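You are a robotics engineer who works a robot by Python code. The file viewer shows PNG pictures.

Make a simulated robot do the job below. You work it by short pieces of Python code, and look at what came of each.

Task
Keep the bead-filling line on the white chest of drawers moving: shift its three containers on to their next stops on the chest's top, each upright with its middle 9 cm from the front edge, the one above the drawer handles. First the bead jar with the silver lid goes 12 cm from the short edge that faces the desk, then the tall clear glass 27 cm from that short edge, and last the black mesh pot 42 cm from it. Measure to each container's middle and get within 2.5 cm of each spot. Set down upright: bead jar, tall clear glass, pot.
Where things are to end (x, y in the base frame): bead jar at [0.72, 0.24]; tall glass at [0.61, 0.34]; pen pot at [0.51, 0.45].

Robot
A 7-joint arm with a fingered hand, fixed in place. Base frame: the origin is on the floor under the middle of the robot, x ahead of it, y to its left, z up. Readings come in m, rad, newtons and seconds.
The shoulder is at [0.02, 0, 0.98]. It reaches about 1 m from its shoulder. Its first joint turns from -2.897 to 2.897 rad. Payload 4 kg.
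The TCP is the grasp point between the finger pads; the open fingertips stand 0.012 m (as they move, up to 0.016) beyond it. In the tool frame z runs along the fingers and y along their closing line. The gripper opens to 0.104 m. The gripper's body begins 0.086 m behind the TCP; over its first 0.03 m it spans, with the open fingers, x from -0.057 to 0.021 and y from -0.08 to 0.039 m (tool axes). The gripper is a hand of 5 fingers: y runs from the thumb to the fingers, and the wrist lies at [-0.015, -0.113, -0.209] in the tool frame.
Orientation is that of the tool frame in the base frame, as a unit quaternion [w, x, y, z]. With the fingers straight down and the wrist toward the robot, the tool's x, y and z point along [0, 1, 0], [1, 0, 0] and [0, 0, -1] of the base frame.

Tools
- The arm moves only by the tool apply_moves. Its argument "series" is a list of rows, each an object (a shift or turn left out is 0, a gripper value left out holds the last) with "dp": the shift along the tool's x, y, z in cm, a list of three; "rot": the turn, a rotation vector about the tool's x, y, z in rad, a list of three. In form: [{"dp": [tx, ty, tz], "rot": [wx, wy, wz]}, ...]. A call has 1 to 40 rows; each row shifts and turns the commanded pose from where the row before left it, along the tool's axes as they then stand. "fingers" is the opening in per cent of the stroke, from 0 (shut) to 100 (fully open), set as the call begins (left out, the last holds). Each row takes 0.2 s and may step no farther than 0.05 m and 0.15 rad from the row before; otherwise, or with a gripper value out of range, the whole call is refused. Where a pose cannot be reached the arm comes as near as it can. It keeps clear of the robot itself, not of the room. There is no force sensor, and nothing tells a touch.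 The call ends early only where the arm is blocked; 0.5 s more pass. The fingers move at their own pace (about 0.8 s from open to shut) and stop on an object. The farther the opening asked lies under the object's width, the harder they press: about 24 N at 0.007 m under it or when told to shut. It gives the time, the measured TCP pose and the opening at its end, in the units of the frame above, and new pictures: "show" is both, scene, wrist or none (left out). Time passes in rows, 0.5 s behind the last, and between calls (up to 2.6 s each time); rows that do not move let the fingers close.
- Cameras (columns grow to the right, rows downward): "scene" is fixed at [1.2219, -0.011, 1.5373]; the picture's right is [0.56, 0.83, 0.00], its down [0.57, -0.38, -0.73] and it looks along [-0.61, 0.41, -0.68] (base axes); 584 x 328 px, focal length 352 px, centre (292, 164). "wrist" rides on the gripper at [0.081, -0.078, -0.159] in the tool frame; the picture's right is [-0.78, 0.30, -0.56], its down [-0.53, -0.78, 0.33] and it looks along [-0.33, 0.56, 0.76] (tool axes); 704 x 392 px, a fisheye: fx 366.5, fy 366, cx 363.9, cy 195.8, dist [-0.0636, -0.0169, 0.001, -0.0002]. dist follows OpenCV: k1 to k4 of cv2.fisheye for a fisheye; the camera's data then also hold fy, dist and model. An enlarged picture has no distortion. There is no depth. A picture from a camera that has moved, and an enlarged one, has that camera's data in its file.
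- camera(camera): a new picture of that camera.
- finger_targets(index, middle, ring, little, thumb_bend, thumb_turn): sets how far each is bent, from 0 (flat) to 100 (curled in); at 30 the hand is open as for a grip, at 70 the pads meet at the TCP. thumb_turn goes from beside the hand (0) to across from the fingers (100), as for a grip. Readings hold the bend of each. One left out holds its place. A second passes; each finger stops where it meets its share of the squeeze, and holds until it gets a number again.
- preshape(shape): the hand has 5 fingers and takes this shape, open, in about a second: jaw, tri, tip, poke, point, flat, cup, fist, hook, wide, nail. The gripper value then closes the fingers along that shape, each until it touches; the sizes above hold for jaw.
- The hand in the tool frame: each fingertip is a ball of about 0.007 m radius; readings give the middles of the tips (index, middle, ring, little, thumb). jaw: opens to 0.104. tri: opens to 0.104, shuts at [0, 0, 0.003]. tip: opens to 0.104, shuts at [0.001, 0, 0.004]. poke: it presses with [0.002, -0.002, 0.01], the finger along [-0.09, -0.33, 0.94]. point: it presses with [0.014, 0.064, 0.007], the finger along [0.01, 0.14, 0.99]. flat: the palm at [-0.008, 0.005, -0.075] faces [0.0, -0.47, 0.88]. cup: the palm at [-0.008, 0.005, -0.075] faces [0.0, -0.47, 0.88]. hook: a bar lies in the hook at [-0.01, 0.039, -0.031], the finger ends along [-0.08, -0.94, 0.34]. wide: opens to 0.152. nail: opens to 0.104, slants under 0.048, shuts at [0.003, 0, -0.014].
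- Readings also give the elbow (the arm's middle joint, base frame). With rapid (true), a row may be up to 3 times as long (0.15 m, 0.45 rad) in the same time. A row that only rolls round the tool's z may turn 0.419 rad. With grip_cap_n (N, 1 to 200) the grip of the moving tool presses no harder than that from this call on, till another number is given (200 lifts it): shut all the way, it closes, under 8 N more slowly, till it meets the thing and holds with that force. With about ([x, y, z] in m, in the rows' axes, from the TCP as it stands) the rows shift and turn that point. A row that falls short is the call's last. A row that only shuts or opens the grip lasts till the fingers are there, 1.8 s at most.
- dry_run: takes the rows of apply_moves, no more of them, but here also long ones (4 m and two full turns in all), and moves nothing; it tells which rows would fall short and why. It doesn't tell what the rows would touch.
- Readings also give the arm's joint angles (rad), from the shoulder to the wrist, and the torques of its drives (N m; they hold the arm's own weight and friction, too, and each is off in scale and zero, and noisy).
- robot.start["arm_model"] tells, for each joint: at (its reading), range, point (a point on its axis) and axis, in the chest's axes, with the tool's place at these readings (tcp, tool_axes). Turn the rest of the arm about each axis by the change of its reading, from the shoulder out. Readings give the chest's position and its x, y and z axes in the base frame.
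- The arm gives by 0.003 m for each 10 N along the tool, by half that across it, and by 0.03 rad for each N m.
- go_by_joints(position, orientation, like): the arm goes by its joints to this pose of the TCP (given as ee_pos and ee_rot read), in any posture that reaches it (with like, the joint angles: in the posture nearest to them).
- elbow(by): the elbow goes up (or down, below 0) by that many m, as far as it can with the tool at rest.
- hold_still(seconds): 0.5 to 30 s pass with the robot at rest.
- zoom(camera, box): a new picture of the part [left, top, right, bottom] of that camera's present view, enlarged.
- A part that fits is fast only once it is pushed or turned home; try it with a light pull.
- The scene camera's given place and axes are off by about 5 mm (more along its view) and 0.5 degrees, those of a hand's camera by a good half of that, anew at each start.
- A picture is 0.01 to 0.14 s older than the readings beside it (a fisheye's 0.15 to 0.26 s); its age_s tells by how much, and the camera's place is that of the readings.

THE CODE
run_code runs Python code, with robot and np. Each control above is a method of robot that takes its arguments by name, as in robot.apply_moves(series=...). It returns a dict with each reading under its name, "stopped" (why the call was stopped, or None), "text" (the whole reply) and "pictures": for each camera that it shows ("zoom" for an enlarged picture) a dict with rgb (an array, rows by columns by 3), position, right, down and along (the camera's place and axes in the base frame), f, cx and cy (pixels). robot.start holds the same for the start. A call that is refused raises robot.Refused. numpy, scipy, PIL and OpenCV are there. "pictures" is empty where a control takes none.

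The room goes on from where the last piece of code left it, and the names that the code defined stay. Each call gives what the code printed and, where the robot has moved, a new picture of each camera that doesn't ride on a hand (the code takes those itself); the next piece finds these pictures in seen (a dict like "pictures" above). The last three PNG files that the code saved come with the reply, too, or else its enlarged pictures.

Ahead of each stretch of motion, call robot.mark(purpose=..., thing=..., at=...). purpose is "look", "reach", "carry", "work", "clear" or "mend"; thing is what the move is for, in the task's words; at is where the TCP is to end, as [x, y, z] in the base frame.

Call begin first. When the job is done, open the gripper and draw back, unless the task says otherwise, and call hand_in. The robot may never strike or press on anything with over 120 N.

Request:
begin()

```text
The code runs in /workdir/runs/start0.
time_s: 0.0
ee_pos: [0.3505, 0.4202, 1.0071]
ee_rot: [0.0, 0.707, 0.707, 0.0]
gripper_width: 0.1036
shape: jaw
bend: [30.0, 30.0, 30.0, 30.0, 30.0, 97.0]
fingertips: [[0.0065, 0.0586, 0.0035], [-0.0109, 0.0586, 0.0035], [-0.028, 0.0596, -0.0001], [-0.0424, 0.0576, -0.0196], [-0.0007, -0.0602, 0.0016]]
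joint angles: [-1.691, 0.351, -0.771, 1.646, -0.37, 0.899, 1.18]
joint torques: [-0.25, -11.19, -2.2, -8.8, -0.74, -0.36, -0.02]
elbow: [0.0037, 0.1282, 1.3401]
chest position: [-0.0002, 0.0008, 0.9793]
chest axes: [[1.0, 0.0004, 0.0], [-0.0004, 1.0, 0.0], [0.0, 0.0, 1.0]]
at 0 s; pictures: scene
```

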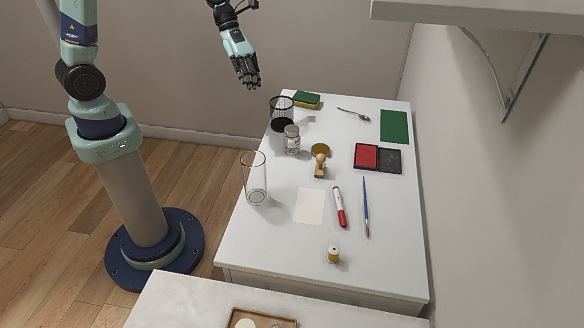

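```python
print(robot.start.keys())
for k,v in robot.start.items():
    if k not in('pictures','text'): print(k,v)
p=robot.start['pictures']['scene']
print({k:v for k,v in p.items() if k!='rgb'})
from PIL import Image
z=robot.zoom(camera='scene',box=[200,70,440,320])
p=z['pictures']['zoom']; print({k:v for k,v in p.items() if k!='rgb'},p['rgb'].shape)
Z0=p
z=robot.zoom(camera='scene',box=[230,80,340,215])
Z1=z['pictures']['zoom']; print({k:v for k,v in Z1.items() if k!='rgb'},Z1['rgb'].shape)
w=robot.camera(camera='wrist')
W0=w['pictures']['wrist']; print({k:v for k,v in W0.items() if k!='rgb'},W0['rgb'].shape)
Image.fromarray(Z0['rgb']).save('z0.png');Image.fromarray(Z1['rgb']).save('z1.png');Image.fromarray(W0['rgb']).save('w0.png')
```

```text
dict_keys(['stopped', 'text', 'time_s', 'ee_pos', 'ee_rot', 'gripper_width', 'shape', 'bend', 'fingertips', 'joint angles', 'joint torques', 'elbow', 'chest position', 'chest axes', 'pictures', 'arm_model'])
stopped None
time_s 0.0
ee_pos [0.3505, 0.4202, 1.0071]
ee_rot [0.0, 0.707, 0.707, 0.0]
gripper_width 0.1036
shape jaw
bend [30.0, 30.0, 30.0, 30.0, 30.0, 97.0]
fingertips [[0.0065, 0.0586, 0.0035], [-0.0109, 0.0586, 0.0035], [-0.028, 0.0596, -0.0001], [-0.0424, 0.0576, -0.0196], [-0.0007, -0.0602, 0.0016]]
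joint angles [-1.691, 0.351, -0.771, 1.646, -0.37, 0.899, 1.18]
joint torques [-0.25, -11.19, -2.2, -8.8, -0.74, -0.36, -0.02]
elbow [0.0037, 0.1282, 1.3401]
chest position [-0.0002, 0.0008, 0.9793]
chest axes [[1.0, 0.0004, 0.0], [-0.0004, 1.0, 0.0], [0.0, 0.0, 1.0]]
arm_model {'at': [-1.6914, 0.35168, -0.77196, 1.64637, -0.37071, 0.89867, 1.17897], 'range': [[-2.86234, 2.86234], [-1.46608, 2.05949], [-2.56563, 2.56563], [0.03491, 2.6529], [-2.86234, 2.86234], [-2.00713, 2.00713], [-3.00197, 3.00197]], 'point': [[0.02, 0.0, -0.19], [0.02, 0.0, 0.0], [0.0153, 0.039, 0.107], [0.0043, 0.1299, 0.3567], [0.0788, 0.2179, 0.3182], [0.2372, 0.4049, 0.2363], [0.2794, 0.405, 0.1804]], 'axis': [[0.0, 0.0, -1.0], [-0.9927, -0.1203, 0.0], [-0.0414, 0.3419, 0.9388], [-0.7901, 0.564, -0.2403], [0.613, 0.7237, -0.317], [-0.7382, 0.3815, -0.5564], [0.6021, 0.0006, -0.7984]], 'slides': [False, False, False, False, False, False, False], 'tcp': [0.3507, 0.4201, 0.0271], 'tool_axes': [[-0.0006, 1.0, 0.0003], [1.0, 0.0006, 0.0004], [0.0004, 0.0003, -1.0]]}
{'position': array([ 1.2219, -0.011 ,  1.5373]), 'right': array([0.557 , 0.8305, 0.    ]), 'down': array([ 0.5679, -0.3809, -0.7296]), 'along': array([-0.606 ,  0.4064, -0.6838]), 'f': 351.5, 'cx': 292.0, 'cy': 164.0, 'age_s': 0.035}
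{'position': array([ 1.2219, -0.011 ,  1.5373]), 'right': array([0.557 , 0.8305, 0.    ]), 'down': array([ 0.5679, -0.3809, -0.7296]), 'along': array([-0.606 ,  0.4064, -0.6838]), 'f': 461.1, 'cx': 255.3, 'cy': 123.3, 'age_s': 0.035} (328, 584, 3)
{'position': array([ 1.2219, -0.011 ,  1.5373]), 'right': array([0.557 , 0.8305, 0.    ]), 'down': array([ 0.5679, -0.3809, -0.7296]), 'along': array([-0.606 ,  0.4064, -0.6838]), 'f': 854.0, 'cx': 309.0, 'cy': 204.1, 'age_s': 0.035} (328, 584, 3)
{'position': array([0.2728, 0.5008, 1.1664]), 'right': array([ 0.2977, -0.7759,  0.5562]), 'down': array([-0.7766, -0.5357, -0.3316]), 'along': array([ 0.5552, -0.3332, -0.762 ]), 'f': 366.5, 'cx': 363.9, 'cy': 195.8, 'fy': 366.0, 'dist': array([-0.0636, -0.0169,  0.001 , -0.0002]), 'model': 'fisheye', 'age_s': 0.166} (392, 704, 3)
at 0 s; pictures: z0.png, z1.png, w0.png
```

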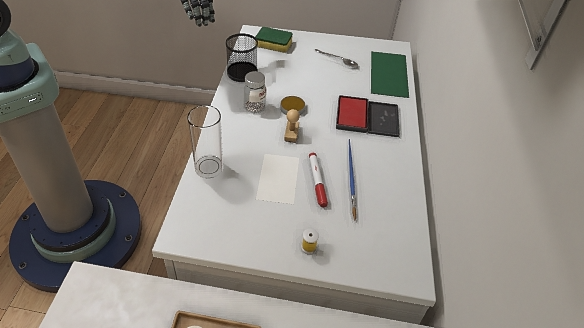

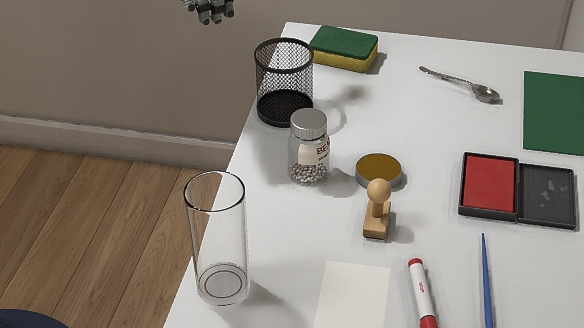

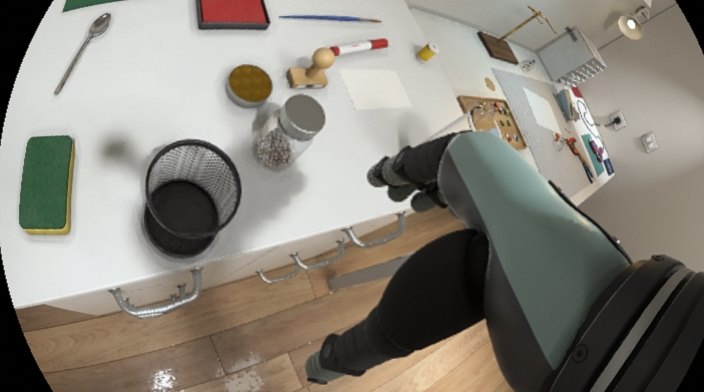

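```python
import cv2
def info(p): return {k:v for k,v in p.items() if k!='rgb'}
def zoom(cam,box,name=None,scale=2):
    p=robot.zoom(camera=cam,box=box)['pictures']['zoom']
    if name:
        im=Image.fromarray(p['rgb']); im=im.resize((im.width*scale,im.height*scale),Image.LANCZOS); im.save(name)
    return p
def ray(p,u,v):
    if p.get('model')=='fisheye':
        K=np.array([[p['f'],0,p['cx']],[0,p['fy'],p['cy']],[0,0,1]])
        x,y=cv2.fisheye.undistortPoints(np.array([[[u,v]]],float),K,np.array(p['dist'],float))[0,0]
    else:
        x=(u-p['cx'])/p['f']; y=(v-p['cy'])/p.get('fy',p['f'])
    d=x*np.array(p['right'])+y*np.array(p['down'])+np.array(p['along'])
    return np.array(p['position']),d/np.linalg.norm(d)
def proj(p,X):
    d=np.array(X,float)-p['position']
    c=np.stack([d@p['right'],d@p['down'],d@p['along']],-1)
    if p.get('model')=='fisheye':
        r=np.hypot(c[...,0],c[...,1]); th=np.arctan2(r,c[...,2]); k=p['dist']
        td=th*(1+k[0]*th**2+k[1]*th**4+k[2]*th**6+k[3]*th**8)
        return np.stack([p['cx']+p['f']*td*c[...,0]/r,p['cy']+p['fy']*td*c[...,1]/r],-1)
    return np.stack([p['cx']+p['f']*c[...,0]/c[...,2],p['cy']+p.get('fy',p['f'])*c[...,1]/c[...,2]],-1)
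def onz(p,u,v,z):
    o,d=ray(p,u,v); return o+d*(z-o[2])/d[2]
def tri(*obs):
    A=np.zeros((3,3));b=np.zeros(3);R=[]
    for p,u,v in obs:
        o,d=ray(p,u,v);M=np.eye(3)-np.outer(d,d);A+=M;b+=M@o;R.append((M,o))
    X=np.linalg.solve(A,b)
    return X,[np.linalg.norm(M@(X-o)) for M,o in R]
S0=robot.start['pictures']['scene']
Za=zoom('scene',[240,88,350,162],'za.png'); print(info(Za))
Zb=zoom('scene',[210,140,330,215],'zb.png'); print(info(Zb))
Wa=zoom('wrist',[120,40,420,280],'wa.png'); print(info(Wa))
```

```text
{'position': array([ 1.2219, -0.011 ,  1.5373]), 'right': array([0.557 , 0.8305, 0.    ]), 'down': array([ 0.5679, -0.3809, -0.7296]), 'along': array([-0.606 ,  0.4064, -0.6838]), 'f': 1557.9, 'cx': 278.7, 'cy': 336.9, 'age_s': 0.035}
{'position': array([ 1.2219, -0.011 ,  1.5373]), 'right': array([0.557 , 0.8305, 0.    ]), 'down': array([ 0.5679, -0.3809, -0.7296]), 'along': array([-0.606 ,  0.4064, -0.6838]), 'f': 1537.2, 'cx': 388.2, 'cy': 105.0, 'age_s': 0.035}
{'position': array([0.2728, 0.5008, 1.1664]), 'right': array([ 0.2977, -0.7759,  0.5562]), 'down': array([-0.7766, -0.5357, -0.3316]), 'along': array([ 0.5552, -0.3332, -0.762 ]), 'f': 643.4, 'cx': 596.4, 'cy': 448.2, 'age_s': 0.166}
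at 0 s; pictures: za.png, zb.png, wa.png
```

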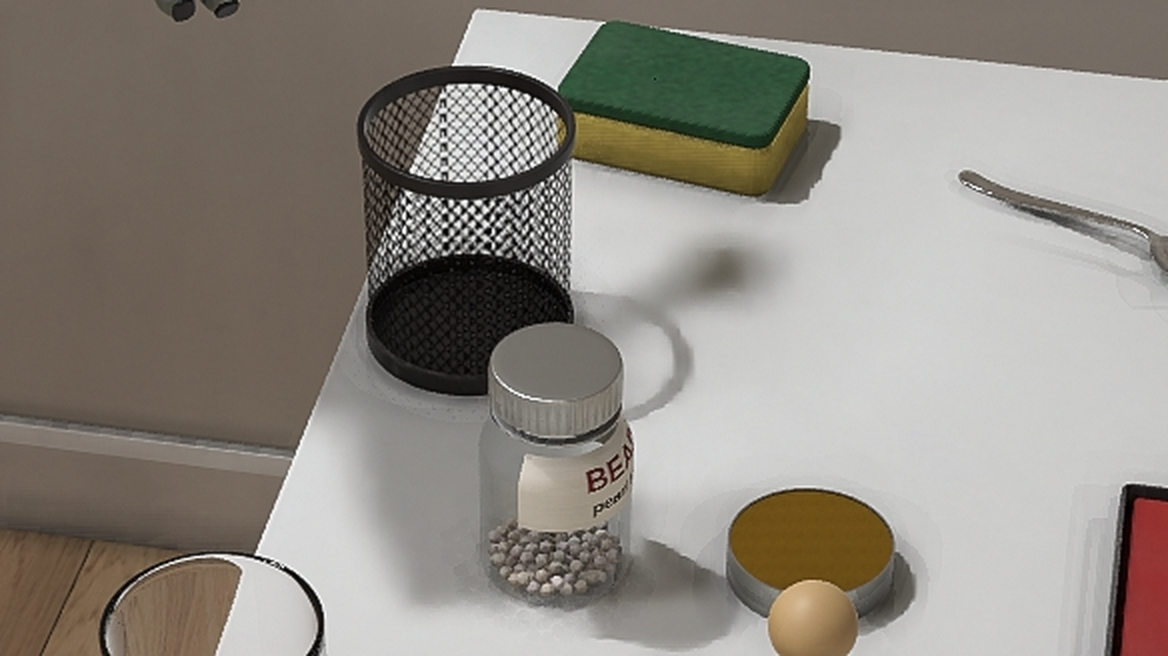

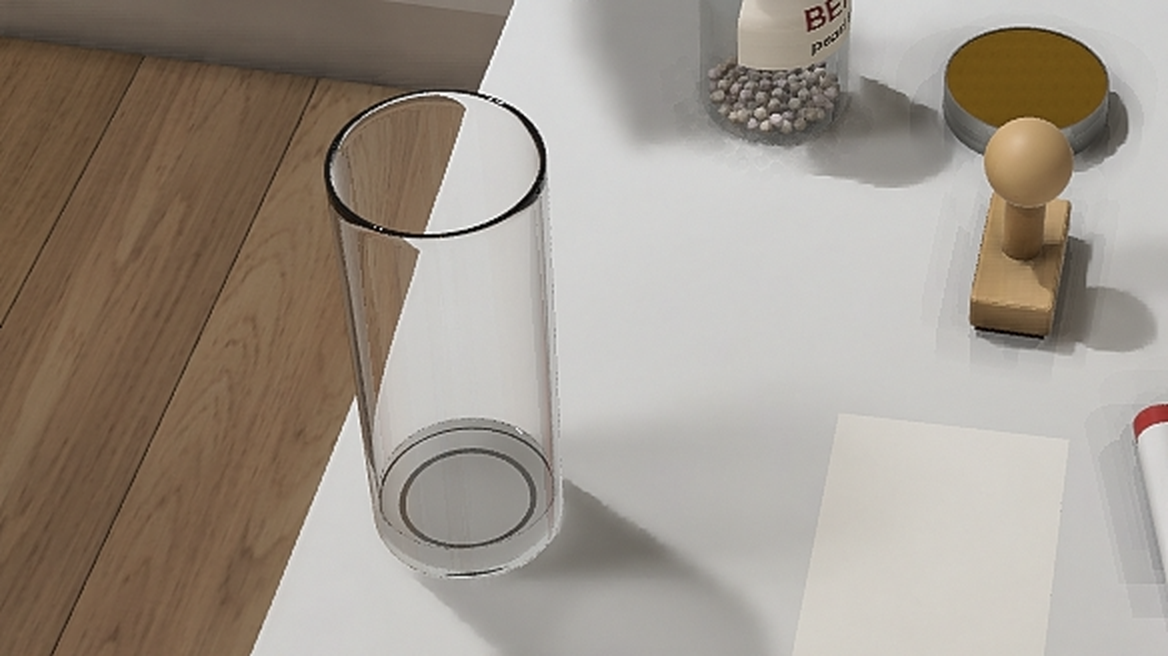

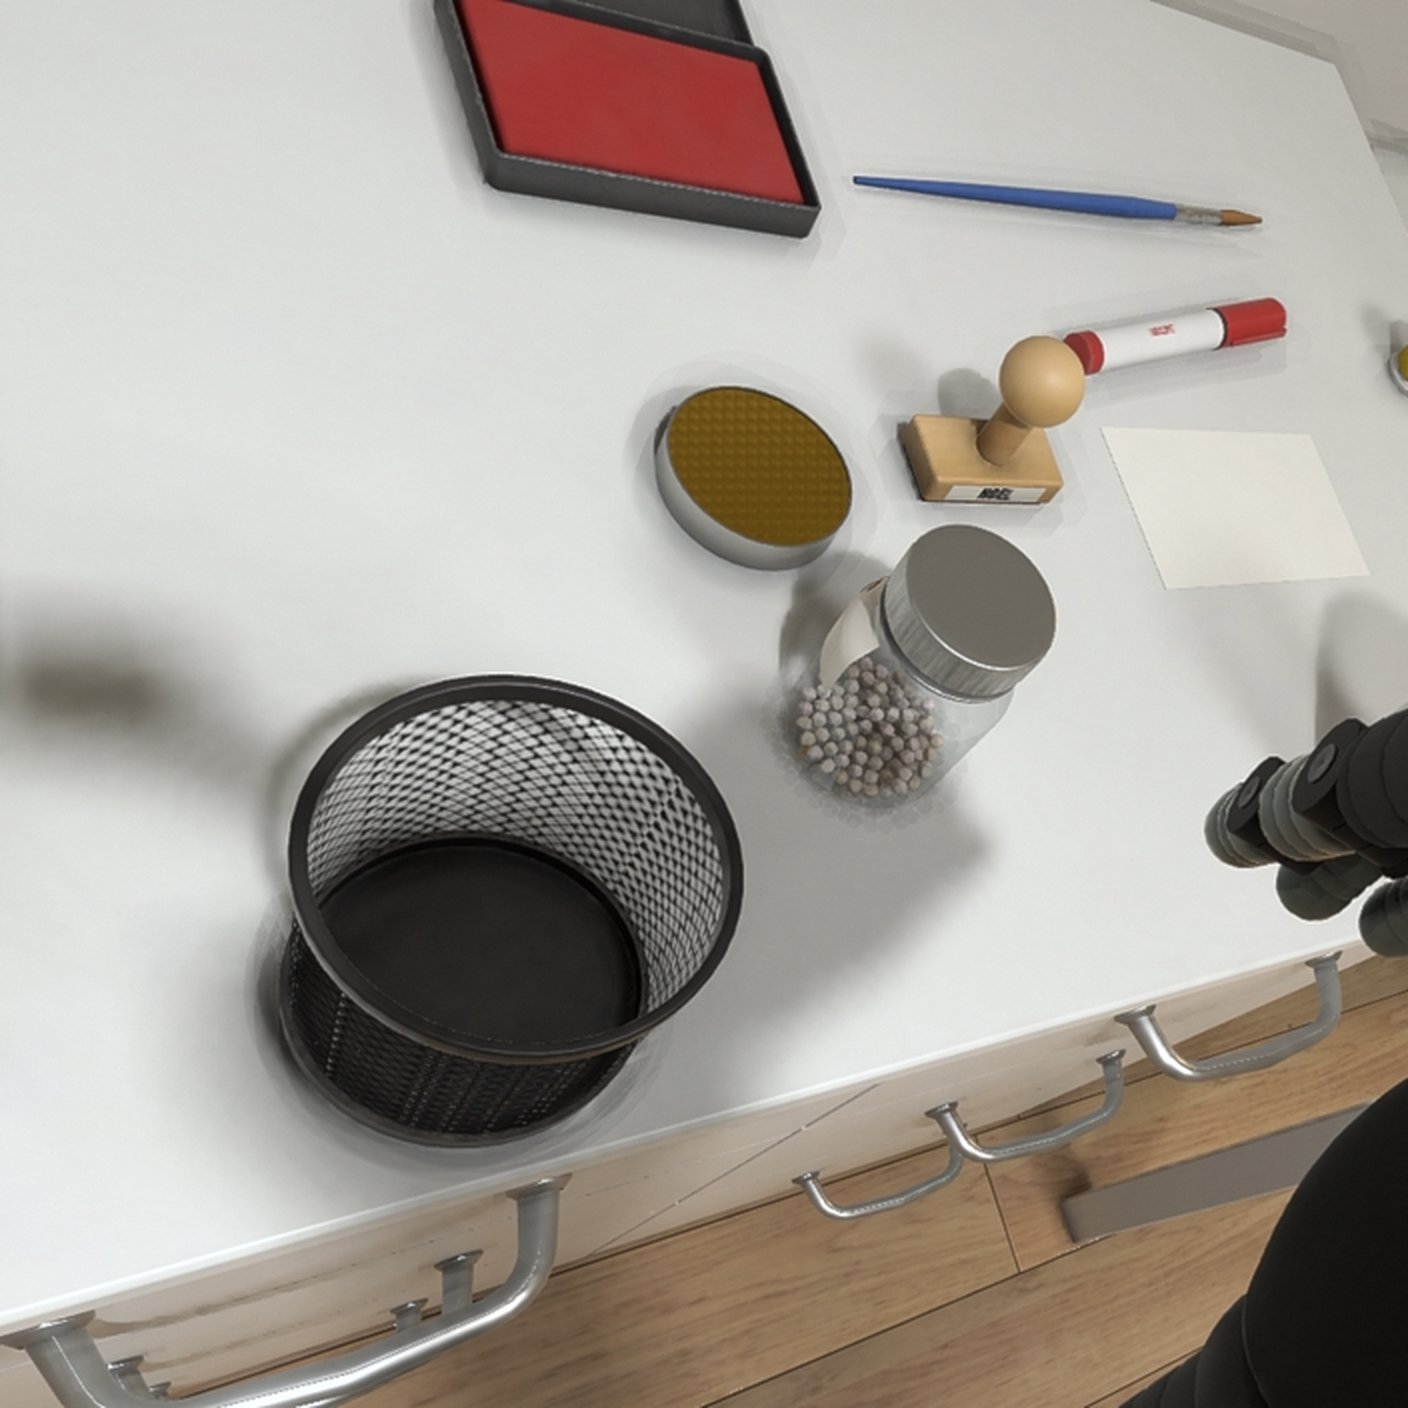

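```python
def o(p,u,v): return (p,u/2,v/2)
np.set_printoptions(precision=4,suppress=True)
print('lid',tri(o(Za,556,362),o(Wa,978,597)))
print('ball',tri(o(Zb,1028,162),o(Wa,1042,381)))
print('tin',tri(o(Za,811,541),o(Wa,759,466)))
print('paper1',tri(o(Zb,838,414),o(Wa,1166,589)))
print('paper2',tri(o(Zb,1069,440),o(Wa,1102,428)))
print('pot rim',tri(o(Za,467,125),o(Wa,517,865)))
Zc=zoom('scene',[205,180,445,315],'zc.png');print(info(Zc))
Zd=zoom('scene',[260,75,420,165],'zd.png');print(info(Zd))
```

```text
lid (array([0.5163, 0.4677, 0.8868]), [np.float64(0.005348862081875253), np.float64(0.005348862081875198)])
ball (array([0.6432, 0.4836, 0.8536]), [np.float64(0.005491076228335517), np.float64(0.0054910762283354305)])
tin (array([0.5714, 0.5409, 0.8116]), [np.float64(0.00588890935041998), np.float64(0.005888909350420067)])
paper1 (array([0.6602, 0.396 , 0.7973]), [np.float64(0.005063841757688506), np.float64(0.005063841757688579)])
paper2 (array([0.7115, 0.4516, 0.7981]), [np.float64(0.004770827196328766), np.float64(0.00477082719632876)])
pot rim (array([0.3806, 0.5188, 0.89  ]), [np.float64(0.005540489012069168), np.float64(0.005540489012069247)])
{'position': array([ 1.2219, -0.011 ,  1.5373]), 'right': array([0.557 , 0.8305, 0.    ]), 'down': array([ 0.5679, -0.3809, -0.7296]), 'along': array([-0.606 ,  0.4064, -0.6838]), 'f': 854.0, 'cx': 211.8, 'cy': -38.9, 'age_s': 0.035}
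{'position': array([ 1.2219, -0.011 ,  1.5373]), 'right': array([0.557 , 0.8305, 0.    ]), 'down': array([ 0.5679, -0.3809, -0.7296]), 'along': array([-0.606 ,  0.4064, -0.6838]), 'f': 1281.0, 'cx': 117.1, 'cy': 324.4, 'age_s': 0.035}
at 0 s; pictures: zc.png, zd.png
```

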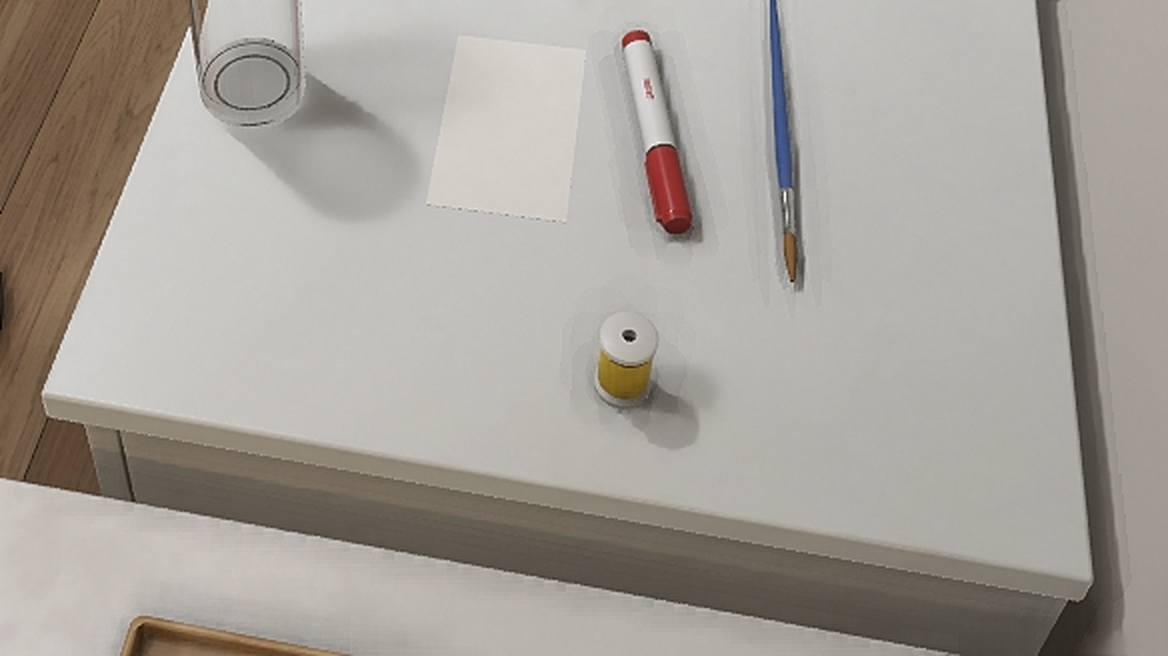

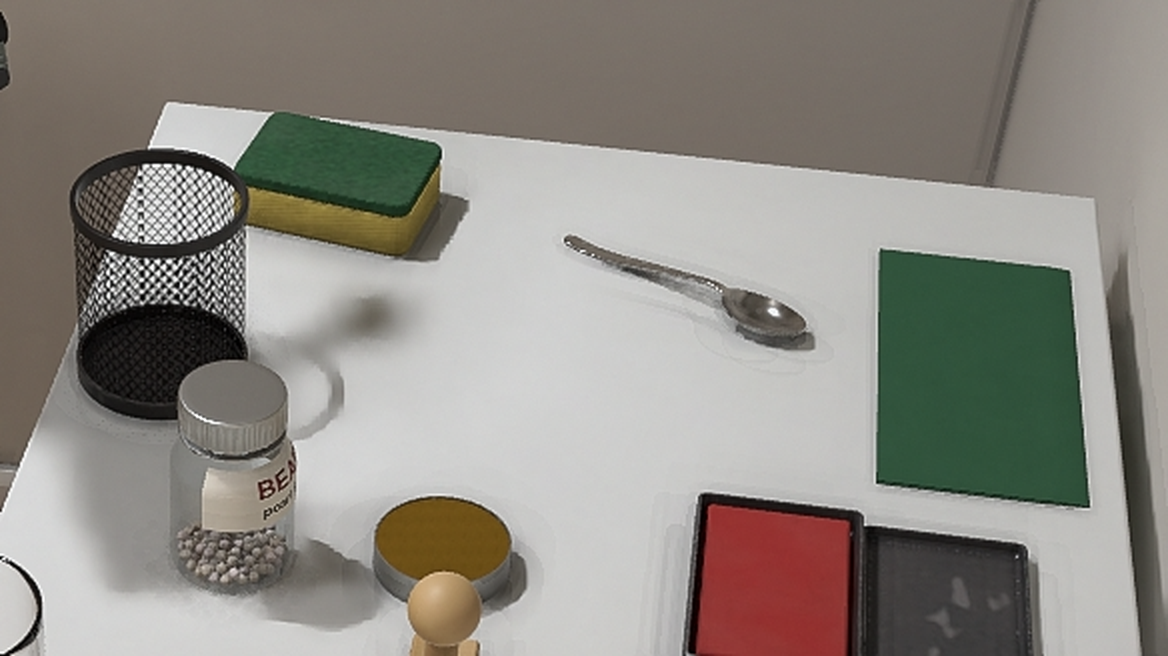

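```python
from scipy.spatial.transform import Rotation as Rot
from PIL import ImageDraw
def Rq(q): return Rot.from_quat([q[1],q[2],q[3],q[0]]).as_matrix()
def tips(r): return np.array(r['ee_pos'])+np.array(r['fingertips'])@Rq(r['ee_rot']).T
def overlay(p,pts,name,scale=2,lines=None,rad=3):
    im=Image.fromarray(p['rgb']); im=im.resize((im.width*scale,im.height*scale),Image.LANCZOS); d=ImageDraw.Draw(im)
    for X in pts:
        u,v=proj(p,X)*scale; d.ellipse([u-rad,v-rad,u+rad,v+rad],outline='red')
    for L in (lines or []):
        uv=proj(p,np.array(L))*scale; d.line([tuple(x) for x in uv],fill='lime')
    im.save(name)
for z in (0.795,0.80):
    c=[onz(*o(Zc,43,394),z),onz(*o(Zc,1092,580),z),onz(*o(Zd,1094,198),z),onz(*o(Zd,166,101),z)]
    print(z,np.array(c))
    e=c[3]-c[0]; e/=np.linalg.norm(e); n=np.array([e[1],-e[0],0])
    print(e,n,[ (c[0]+e*s+n*.09)[:2] for s in(.12,.27,.42)])
    print('wrist edge',[(onz(*o(Wa,u,v),z)-c[0])@n for u,v in((0,1310),(700,1112),(1340,940))])
Ze=zoom('scene',[205,30,305,100]); overlay(Ze,tips(robot.start),'ze.png')
Wb=zoom('wrist',[270,120,530,392]); overlay(Wb,tips(robot.start),'wb.png',scale=1)
```

```text
0.795 [[0.7413 0.0864 0.795 ]
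 [1.0916 0.4389 0.795 ]
 [0.5283 0.9942 0.795 ]
 [0.178  0.644  0.795 ]]
[-0.7106  0.7035  0.    ] [0.7035 0.7106 0.    ] [array([0.7193, 0.2347]), array([0.6127, 0.3403]), array([0.5061, 0.4458])]
wrist edge [np.float64(0.011299838086091063), np.float64(0.011581432979422893), np.float64(0.008526257600540281)]
0.8 [[0.7445 0.0857 0.8   ]
 [1.0925 0.4358 0.8   ]
 [0.533  0.9874 0.8   ]
 [0.185  0.6396 0.8   ]]
[-0.7106  0.7035  0.    ] [0.7035 0.7106 0.    ] [array([0.7225, 0.2341]), array([0.6159, 0.3396]), array([0.5094, 0.4452])]
wrist edge [np.float64(0.008863919588482271), np.float64(0.00914172348971216), np.float64(0.006127678635585606)]
at 0 s; pictures: ze.png, wb.png
```

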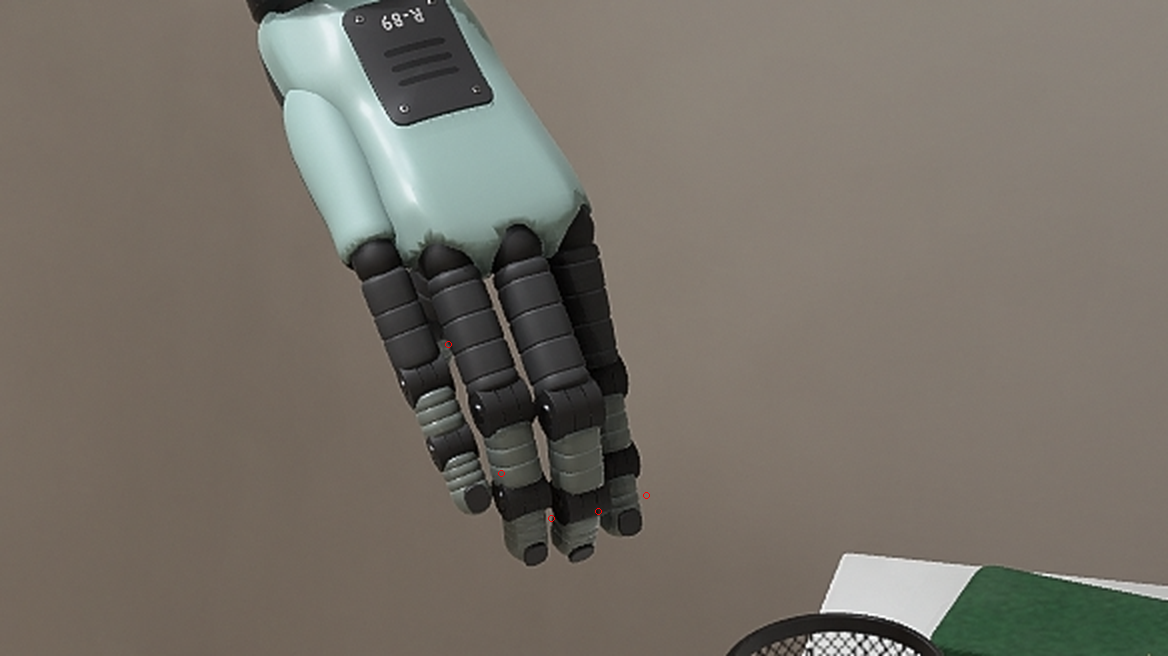

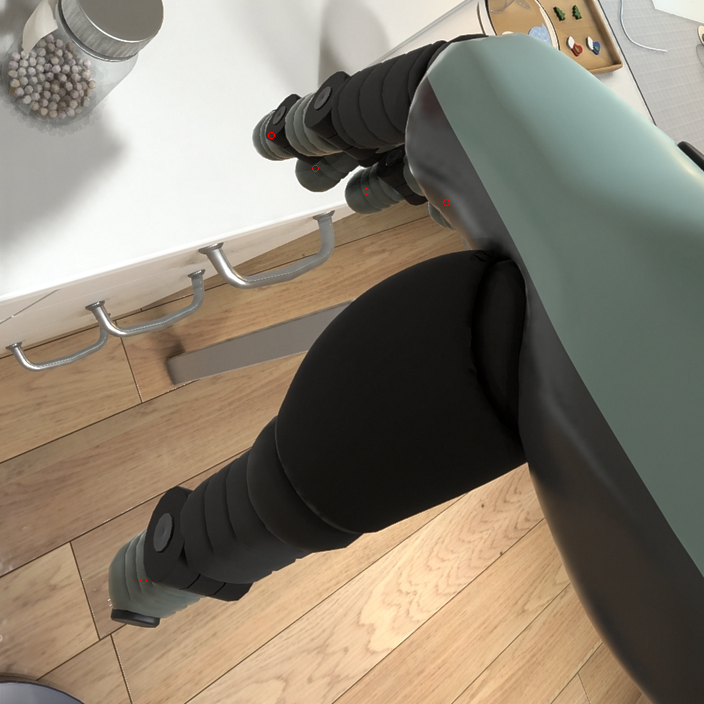

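```python
from scipy.optimize import least_squares
def corr_scene(p,x):
    q=dict(p); R=Rot.from_rotvec(x[3:6]).as_matrix()
    q['position']=np.array(p['position'])+x[:3]
    for k in('right','down','along'): q[k]=R@np.array(p[k])
    return q
def corr_wrist(p,x):
    q=dict(p); C=np.stack([p['right'],p['down'],p['along']],1)
    q['position']=np.array(p['position'])+C@x[:3]
    C2=C@Rot.from_rotvec(x[3:6]).as_matrix()
    q['right'],q['down'],q['along']=C2.T
    return q
Wc=zoom('wrist',[300,0,520,140],'wc.png',scale=2)
Wd=zoom('wrist',[0,0,260,260],'wd.png',scale=2)
Zf=zoom('scene',[60,180,260,310],'zf.png')
```

```text
at 0 s; pictures: wc.png, wd.png, zf.png
```

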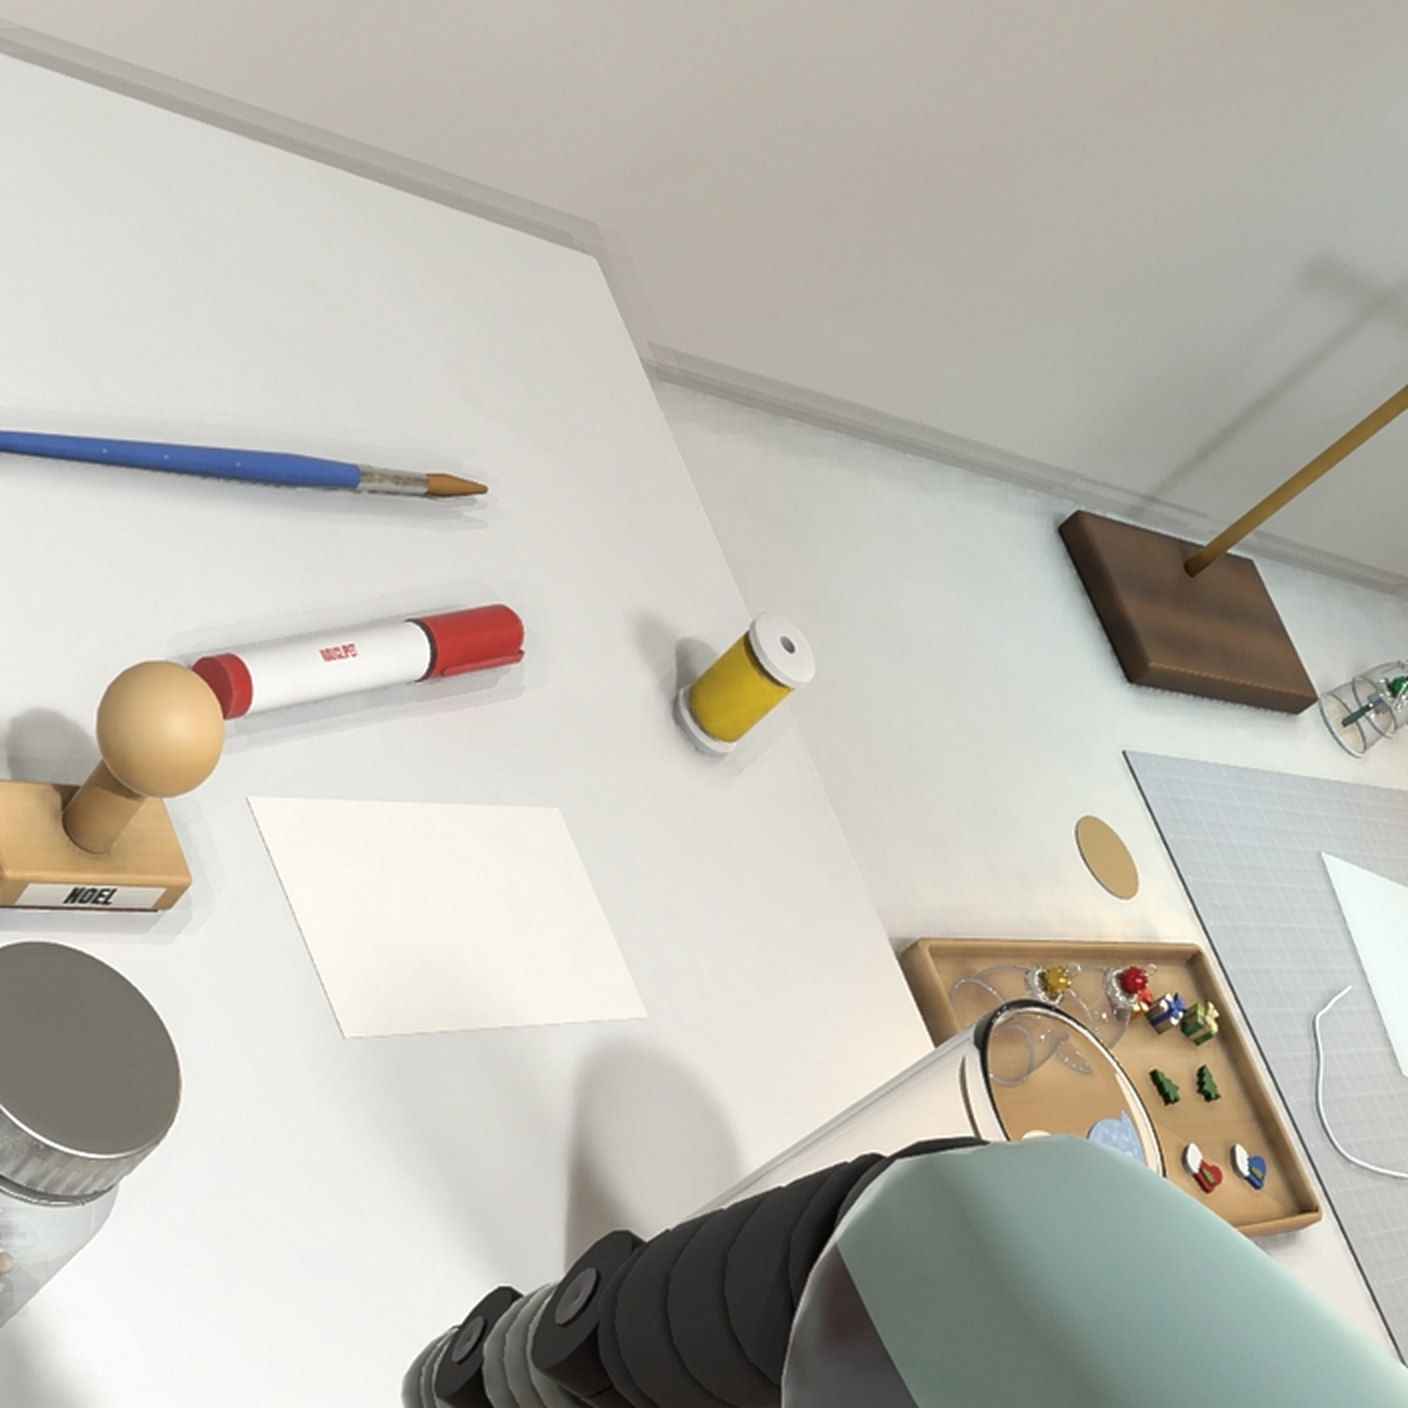

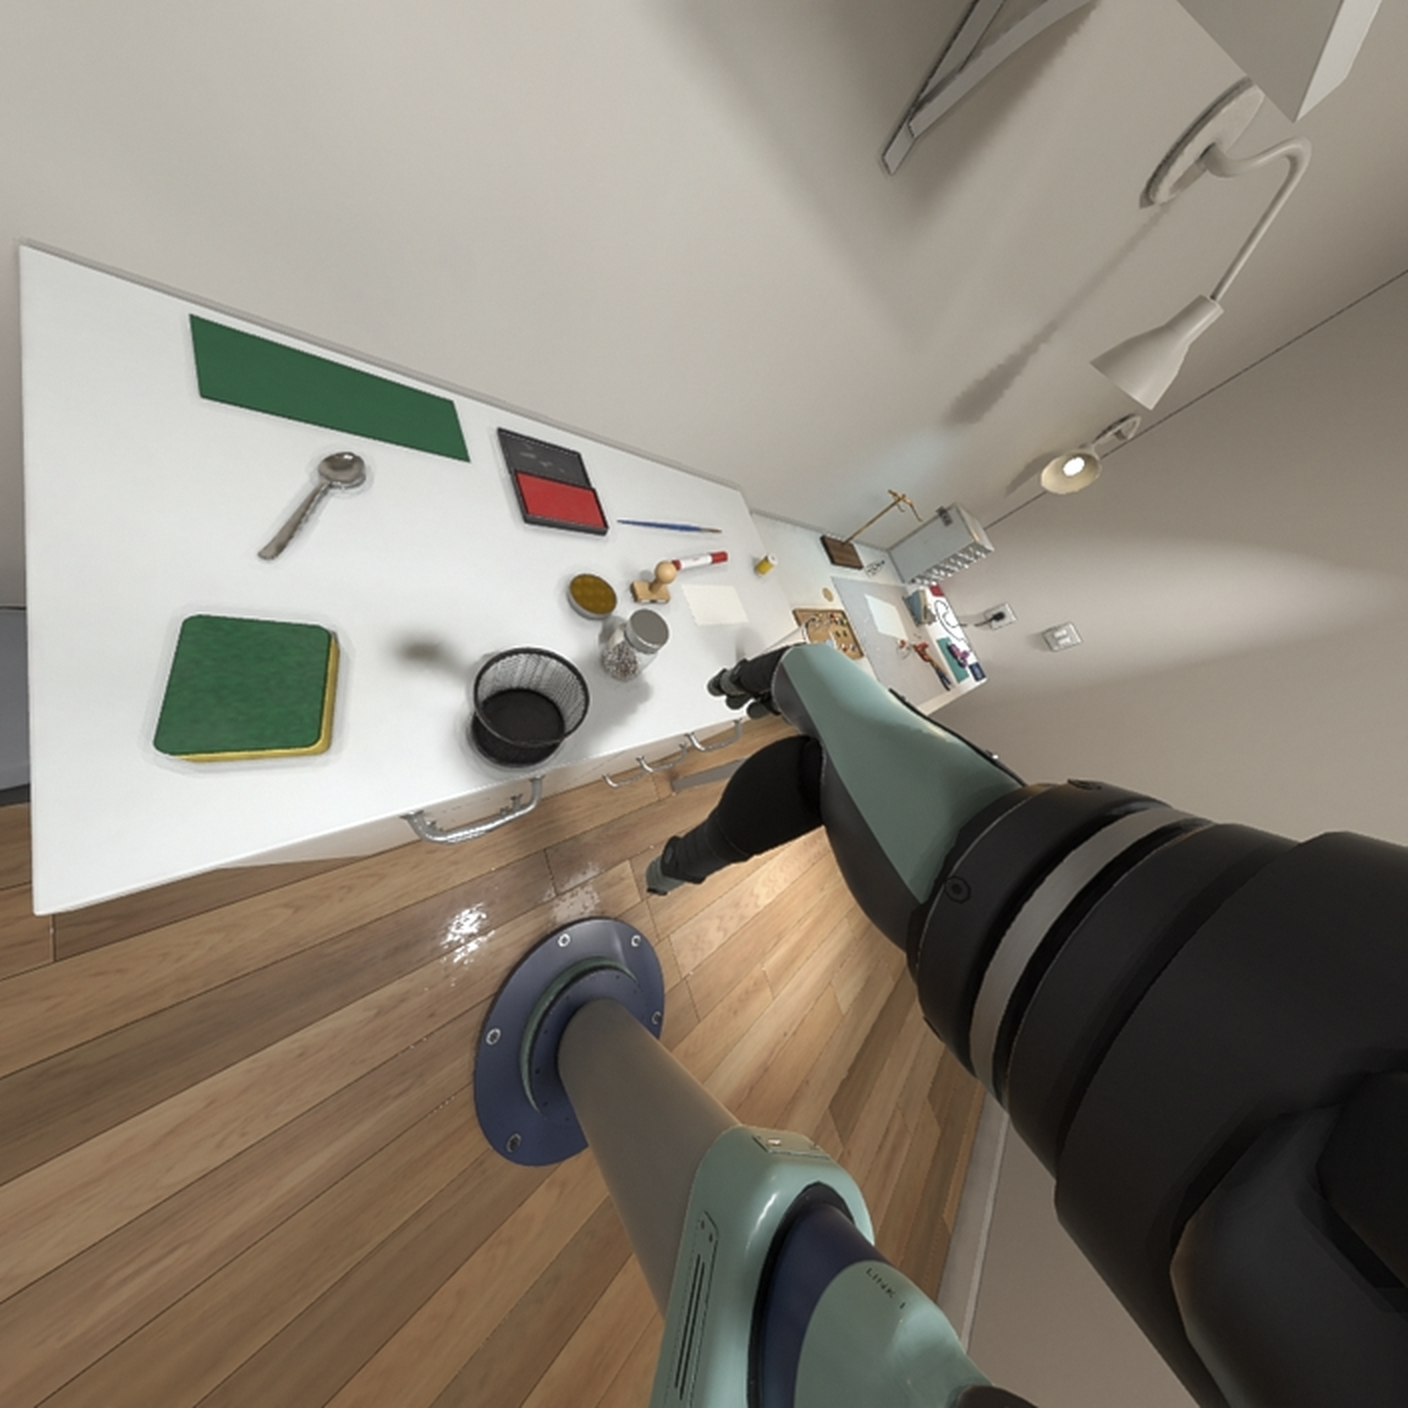

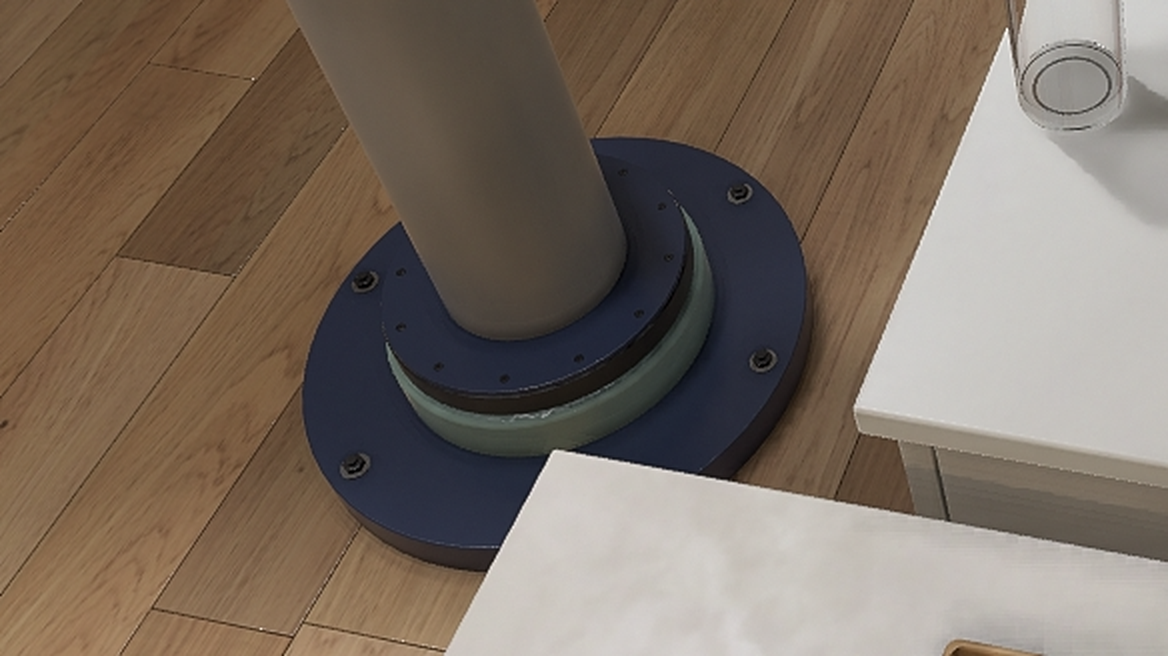

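```python
feat=[ # scene obs, wrist obs, on top?
 ((Za,556,362),(Wa,978,597),0),((Zb,1028,162),(Wa,1042,381),0),((Za,811,541),(Wa,759,466),0),
 ((Zb,838,414),(Wc,345,1037),1),((Zb,1069,440),(Wc,247,797),1),((Zc,426,205),(Wc,648,1018),1),((Zc,566,222),(Wc,559,808),1),
 ((Zc,629,335),(Wc,789,645),0),((Zc,793,282),(Wc,488,489),0),((Zc,1092,580),(Wc,596,258),1),
 ((Zd,1094,198),(Wd,19,244),1),((Zd,166,101),(Wd,34,914),1),((Zd,880,249),(Wd,201,397),0),((Zd,877,483),(Wd,470,461),0),((Zd,1089,505),(Wd,453,401),0),((Zd,1070,269),(Wd,190,314),0)]
T0=tips(robot.start)
tipS=[(0,623,512),(1,574,540),(2,528,543),(3,468,493)]
tipW=[(0,272,137),(1,316,172),(2,366,192),(4,138,584)]
X0=np.array([tri(o(*a),o(*b))[0] for a,b,_ in feat])
def res(x):
    xs,xw,zt=x[:6],x[6:12],x[12]; X=x[13:].reshape(-1,3); r=[]
    for (a,b,t),P in zip(feat,X):
        r+=list((proj(corr_scene(a[0],xs),P)-np.array(a[1:])/2)/1.0)
        r+=list((proj(corr_wrist(b[0],xw),P)-np.array(b[1:])/2)/1.0)
        if t: r.append((P[2]-zt)/0.0007)
    for i,u,v in tipS: r+=list((proj(corr_scene(Ze,xs),T0[i])-np.array([u,v])/2)/4)
    for i,u,v in tipW: r+=list((proj(corr_wrist(Wb,xw),T0[i])-np.array([u,v]))/5)
    r+=list(xs[:3]/0.005)+list(xs[3:]/0.007)+list(xw[:3]/0.003)+list(xw[3:]/0.006)
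    return np.array(r)
s=least_squares(res,np.r_[np.zeros(12),0.8,X0.ravel()],x_scale=0.01)
XS,XW,ZT=s.x[:6],s.x[6:12],s.x[12]
print(XS,XW,ZT,s.cost); print(s.x[13:].reshape(-1,3)); print(np.round(s.fun,1))
cov=np.linalg.inv(s.jac.T@s.jac); print(np.sqrt(np.diag(cov))[:16])
CS=lambda p:corr_scene(p,XS); CW=lambda p:corr_wrist(p,XW)
c=[onz(*o(CS(Zc),43,394),ZT),onz(*o(CS(Zc),1092,580),ZT),onz(*o(CS(Zd),1094,198),ZT),onz(*o(CS(Zd),166,101),ZT)]
print(np.array(c))
e=c[3]-c[0]; e/=np.linalg.norm(e); n=np.array([e[1],-e[0],0])
print(e,n,[ (c[0]+e*s_+n*.09)[:2] for s_ in(.12,.27,.42)])
```

```text
[ 0.0005  0.0026  0.0014  0.0069  0.0014 -0.0038] [ 0.0003  0.0001  0.0011  0.0017  0.0003 -0.0003] 0.8017696502156593 3.790634809806689
[[0.5161 0.4725 0.8915]
 [0.6432 0.4881 0.8577]
 [0.572  0.5453 0.8163]
 [0.6597 0.4012 0.8019]
 [0.7111 0.4568 0.8019]
 [0.7522 0.3151 0.8016]
 [0.8039 0.3705 0.8019]
 [0.8973 0.333  0.8448]
 [0.9026 0.4407 0.8087]
 [1.0931 0.4461 0.8016]
 [0.5286 1.009  0.8017]
 [0.179  0.6564 0.8018]
 [0.5035 0.8778 0.8038]
 [0.6379 0.7445 0.8027]
 [0.7035 0.811  0.804 ]
 [0.5697 0.9446 0.8041]]
[ 0.  -0.   0.   0.   0.2 -0.1  0.1  0.2  0.1 -0.1  0.   0.1  0.3  0.
  0.1  0.3  0.1 -0.2  0.2 -0.2 -0.1  0.2 -0.3 -0.1  0.  -0.2 -0.2 -0.1
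  0.3 -0.2  0.   0.2 -0.1  0.  -0.  -0.1 -0.1  0.  -0.  -0.   0.2 -0.2
  0.2  0.  -0.2  0.2 -0.5  0.1  0.2 -0.1  0.1 -0.1  0.1  0.1 -0.  -0.2
  0.3 -0.1 -0.5  0.2 -0.2  0.1  0.6 -0.1  0.1 -0.  -0.2 -0.2  0.3 -0.
 -0.4 -0.4  0.7 -0.3 -0.8 -0.5 -0.3  0.8  0.3 -0.4 -0.  -0.2 -0.6 -0.1
  0.2  0.5  0.   0.1  0.5  0.3  1.   0.2 -0.5  0.1  0.   0.4  0.3  0.1
 -0. ]
[0.0042 0.0035 0.0036 0.0028 0.0027 0.0034 0.0008 0.001  0.0015 0.0031
 0.0029 0.0031 0.0017 0.0012 0.0011 0.0013]
[[0.7437 0.0953 0.8018]
 [1.0931 0.4458 0.8018]
 [0.5291 1.0081 0.8018]
 [0.179  0.6562 0.8018]]
[-0.7095  0.7047  0.    ] [0.7047 0.7095 0.    ] [array([0.722 , 0.2437]), array([0.6156, 0.3495]), array([0.5091, 0.4552])]
at 0 s; pictures: none, as the robot has not moved
```

```python
def circ(c,r,z,n=90):
    t=np.linspace(0,2*np.pi,n); return np.stack([c[0]+r*np.cos(t),c[1]+r*np.sin(t),np.full(n,z)],1)
def fitc(obs,x0):
    def f(x):
        return [np.hypot(*(onz(p,u/2,v/2,x[2])[:2]-x[:2]))-x[3] for p,u,v in obs]
    s=least_squares(f,x0); return s.x,np.abs(s.fun).max()
a=CS(Za);b=CS(Zb);wa=CW(Wa);wc=CW(Wc)
print('lid',fitc([(a,489,364),(a,623,360),(a,556,322),(a,556,402),(wa,960,525),(wa,1056,622),(wa,1000,668),(wa,900,572)],[.516,.47,.89,.024]))
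print('pot',fitc([(a,358,128),(a,577,122),(a,467,65),(wa,505,674),(wa,289,860),(wa,745,870)],[.38,.52,.89,.044]))
print('glass rim',fitc([(b,324,175),(b,547,160),(b,445,89),(b,430,238),(wc,1030,998),(wc,975,1040),(wc,1165,1170),(wc,1120,1065)],[.62,.28,.94,.034]))
# base of the glass
for u,v in((375,525),(563,505),(465,578)): print(onz(*o(b,u,v),ZT+0.002))
for u,v in((367,330),(574,325),(465,395)): print('potbase',onz(*o(a,u,v),ZT+0.002))
for u,v in((280,990),(480,1147)): print('potbase w',onz(*o(wa,u,v),ZT+0.002))
```

```text
lid (array([0.5165, 0.4721, 0.8922, 0.0227]), np.float64(0.0006904228421366794))
pot (array([0.3845, 0.521 , 0.899 , 0.0407]), np.float64(0.0007595265831545905))
glass rim (array([0.6278, 0.2796, 0.9505, 0.0322]), np.float64(0.0010963104351904424))
[0.619  0.2507 0.8038]
[0.6448 0.3045 0.8038]
[0.6538 0.2635 0.8038]
potbase [0.3618 0.4874 0.8038]
potbase [0.4043 0.557  0.8038]
potbase [0.4182 0.4969 0.8038]
potbase w [0.3621 0.5549 0.8038]
potbase w [0.3503 0.4978 0.8038]
at 0 s; pictures: none, as the robot has not moved
```

```python
JAR=np.array([0.5165,0.4721]);POT=np.array([0.3845,0.521]);GL=np.array([0.6290,0.279])
L=[circ(JAR,.0227,.8922),circ(JAR,.0227,.877),circ(JAR,.026,ZT+.004),circ(JAR,.026,.862),circ(POT,.0407,.899),circ(POT,.0407,ZT),circ(GL,.0322,.9505),circ(GL,.030,ZT)]
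overlay(a,[],'za.png',lines=L);overlay(b,[],'zb.png',lines=L);overlay(wa,[],'wa.png',lines=L,scale=1)
AM=robot.start['arm_model']
def fk(q):
    R=np.eye(3);t=np.zeros(3);pts=[];axs=[]
    for i in range(7):
        p=np.array(AM['point'][i]);ax=np.array(AM['axis'][i]);ax=ax/np.linalg.norm(ax)
        pts.append(R@p+t);axs.append(R@ax)
        Ri=Rot.from_rotvec(ax*(q[i]-AM['at'][i])).as_matrix()
        t=t+R@(p-Ri@p);R=R@Ri
    off=np.array([0,0,0.98])
    return R@np.array(AM['tcp'])+t+off,R@np.array(AM['tool_axes']).T,np.array(pts)+off,np.array(axs)
print(fk(robot.start['joint angles']))
print(robot.dry_run(series=[{'dp':[0,5,0]}])['text'])
```

```text
(array([0.3504, 0.4204, 1.0073]), array([[ 0.    ,  1.    , -0.0004],
       [ 1.    , -0.    ,  0.002 ],
       [ 0.002 , -0.0004, -1.    ]]), array([[0.02  , 0.    , 0.79  ],
       [0.02  , 0.    , 0.98  ],
       [0.0153, 0.0389, 1.087 ],
       [0.0044, 0.1297, 1.3368],
       [0.0788, 0.2177, 1.2984],
       [0.2371, 0.4049, 1.2166],
       [0.2792, 0.4051, 1.1607]]), array([[ 0.    ,  0.    , -1.    ],
       [-0.9928, -0.1199,  0.    ],
       [-0.0412,  0.3413,  0.9391],
       [-0.7904,  0.5637, -0.2396],
       [ 0.6125,  0.7244, -0.3165],
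       [-0.7387,  0.382 , -0.5553],
       [ 0.6014,  0.0016, -0.7989]]))
every row is in reach
fingertips at the last pose, as now bent (base frame): [[0.459, 0.426, 1.004], [0.46, 0.409, 1.003], [0.46, 0.392, 1.007], [0.458, 0.377, 1.026], [0.342, 0.42, 1.005]]
at 0 s; pictures: scene, za.png, zb.png, wa.png
```

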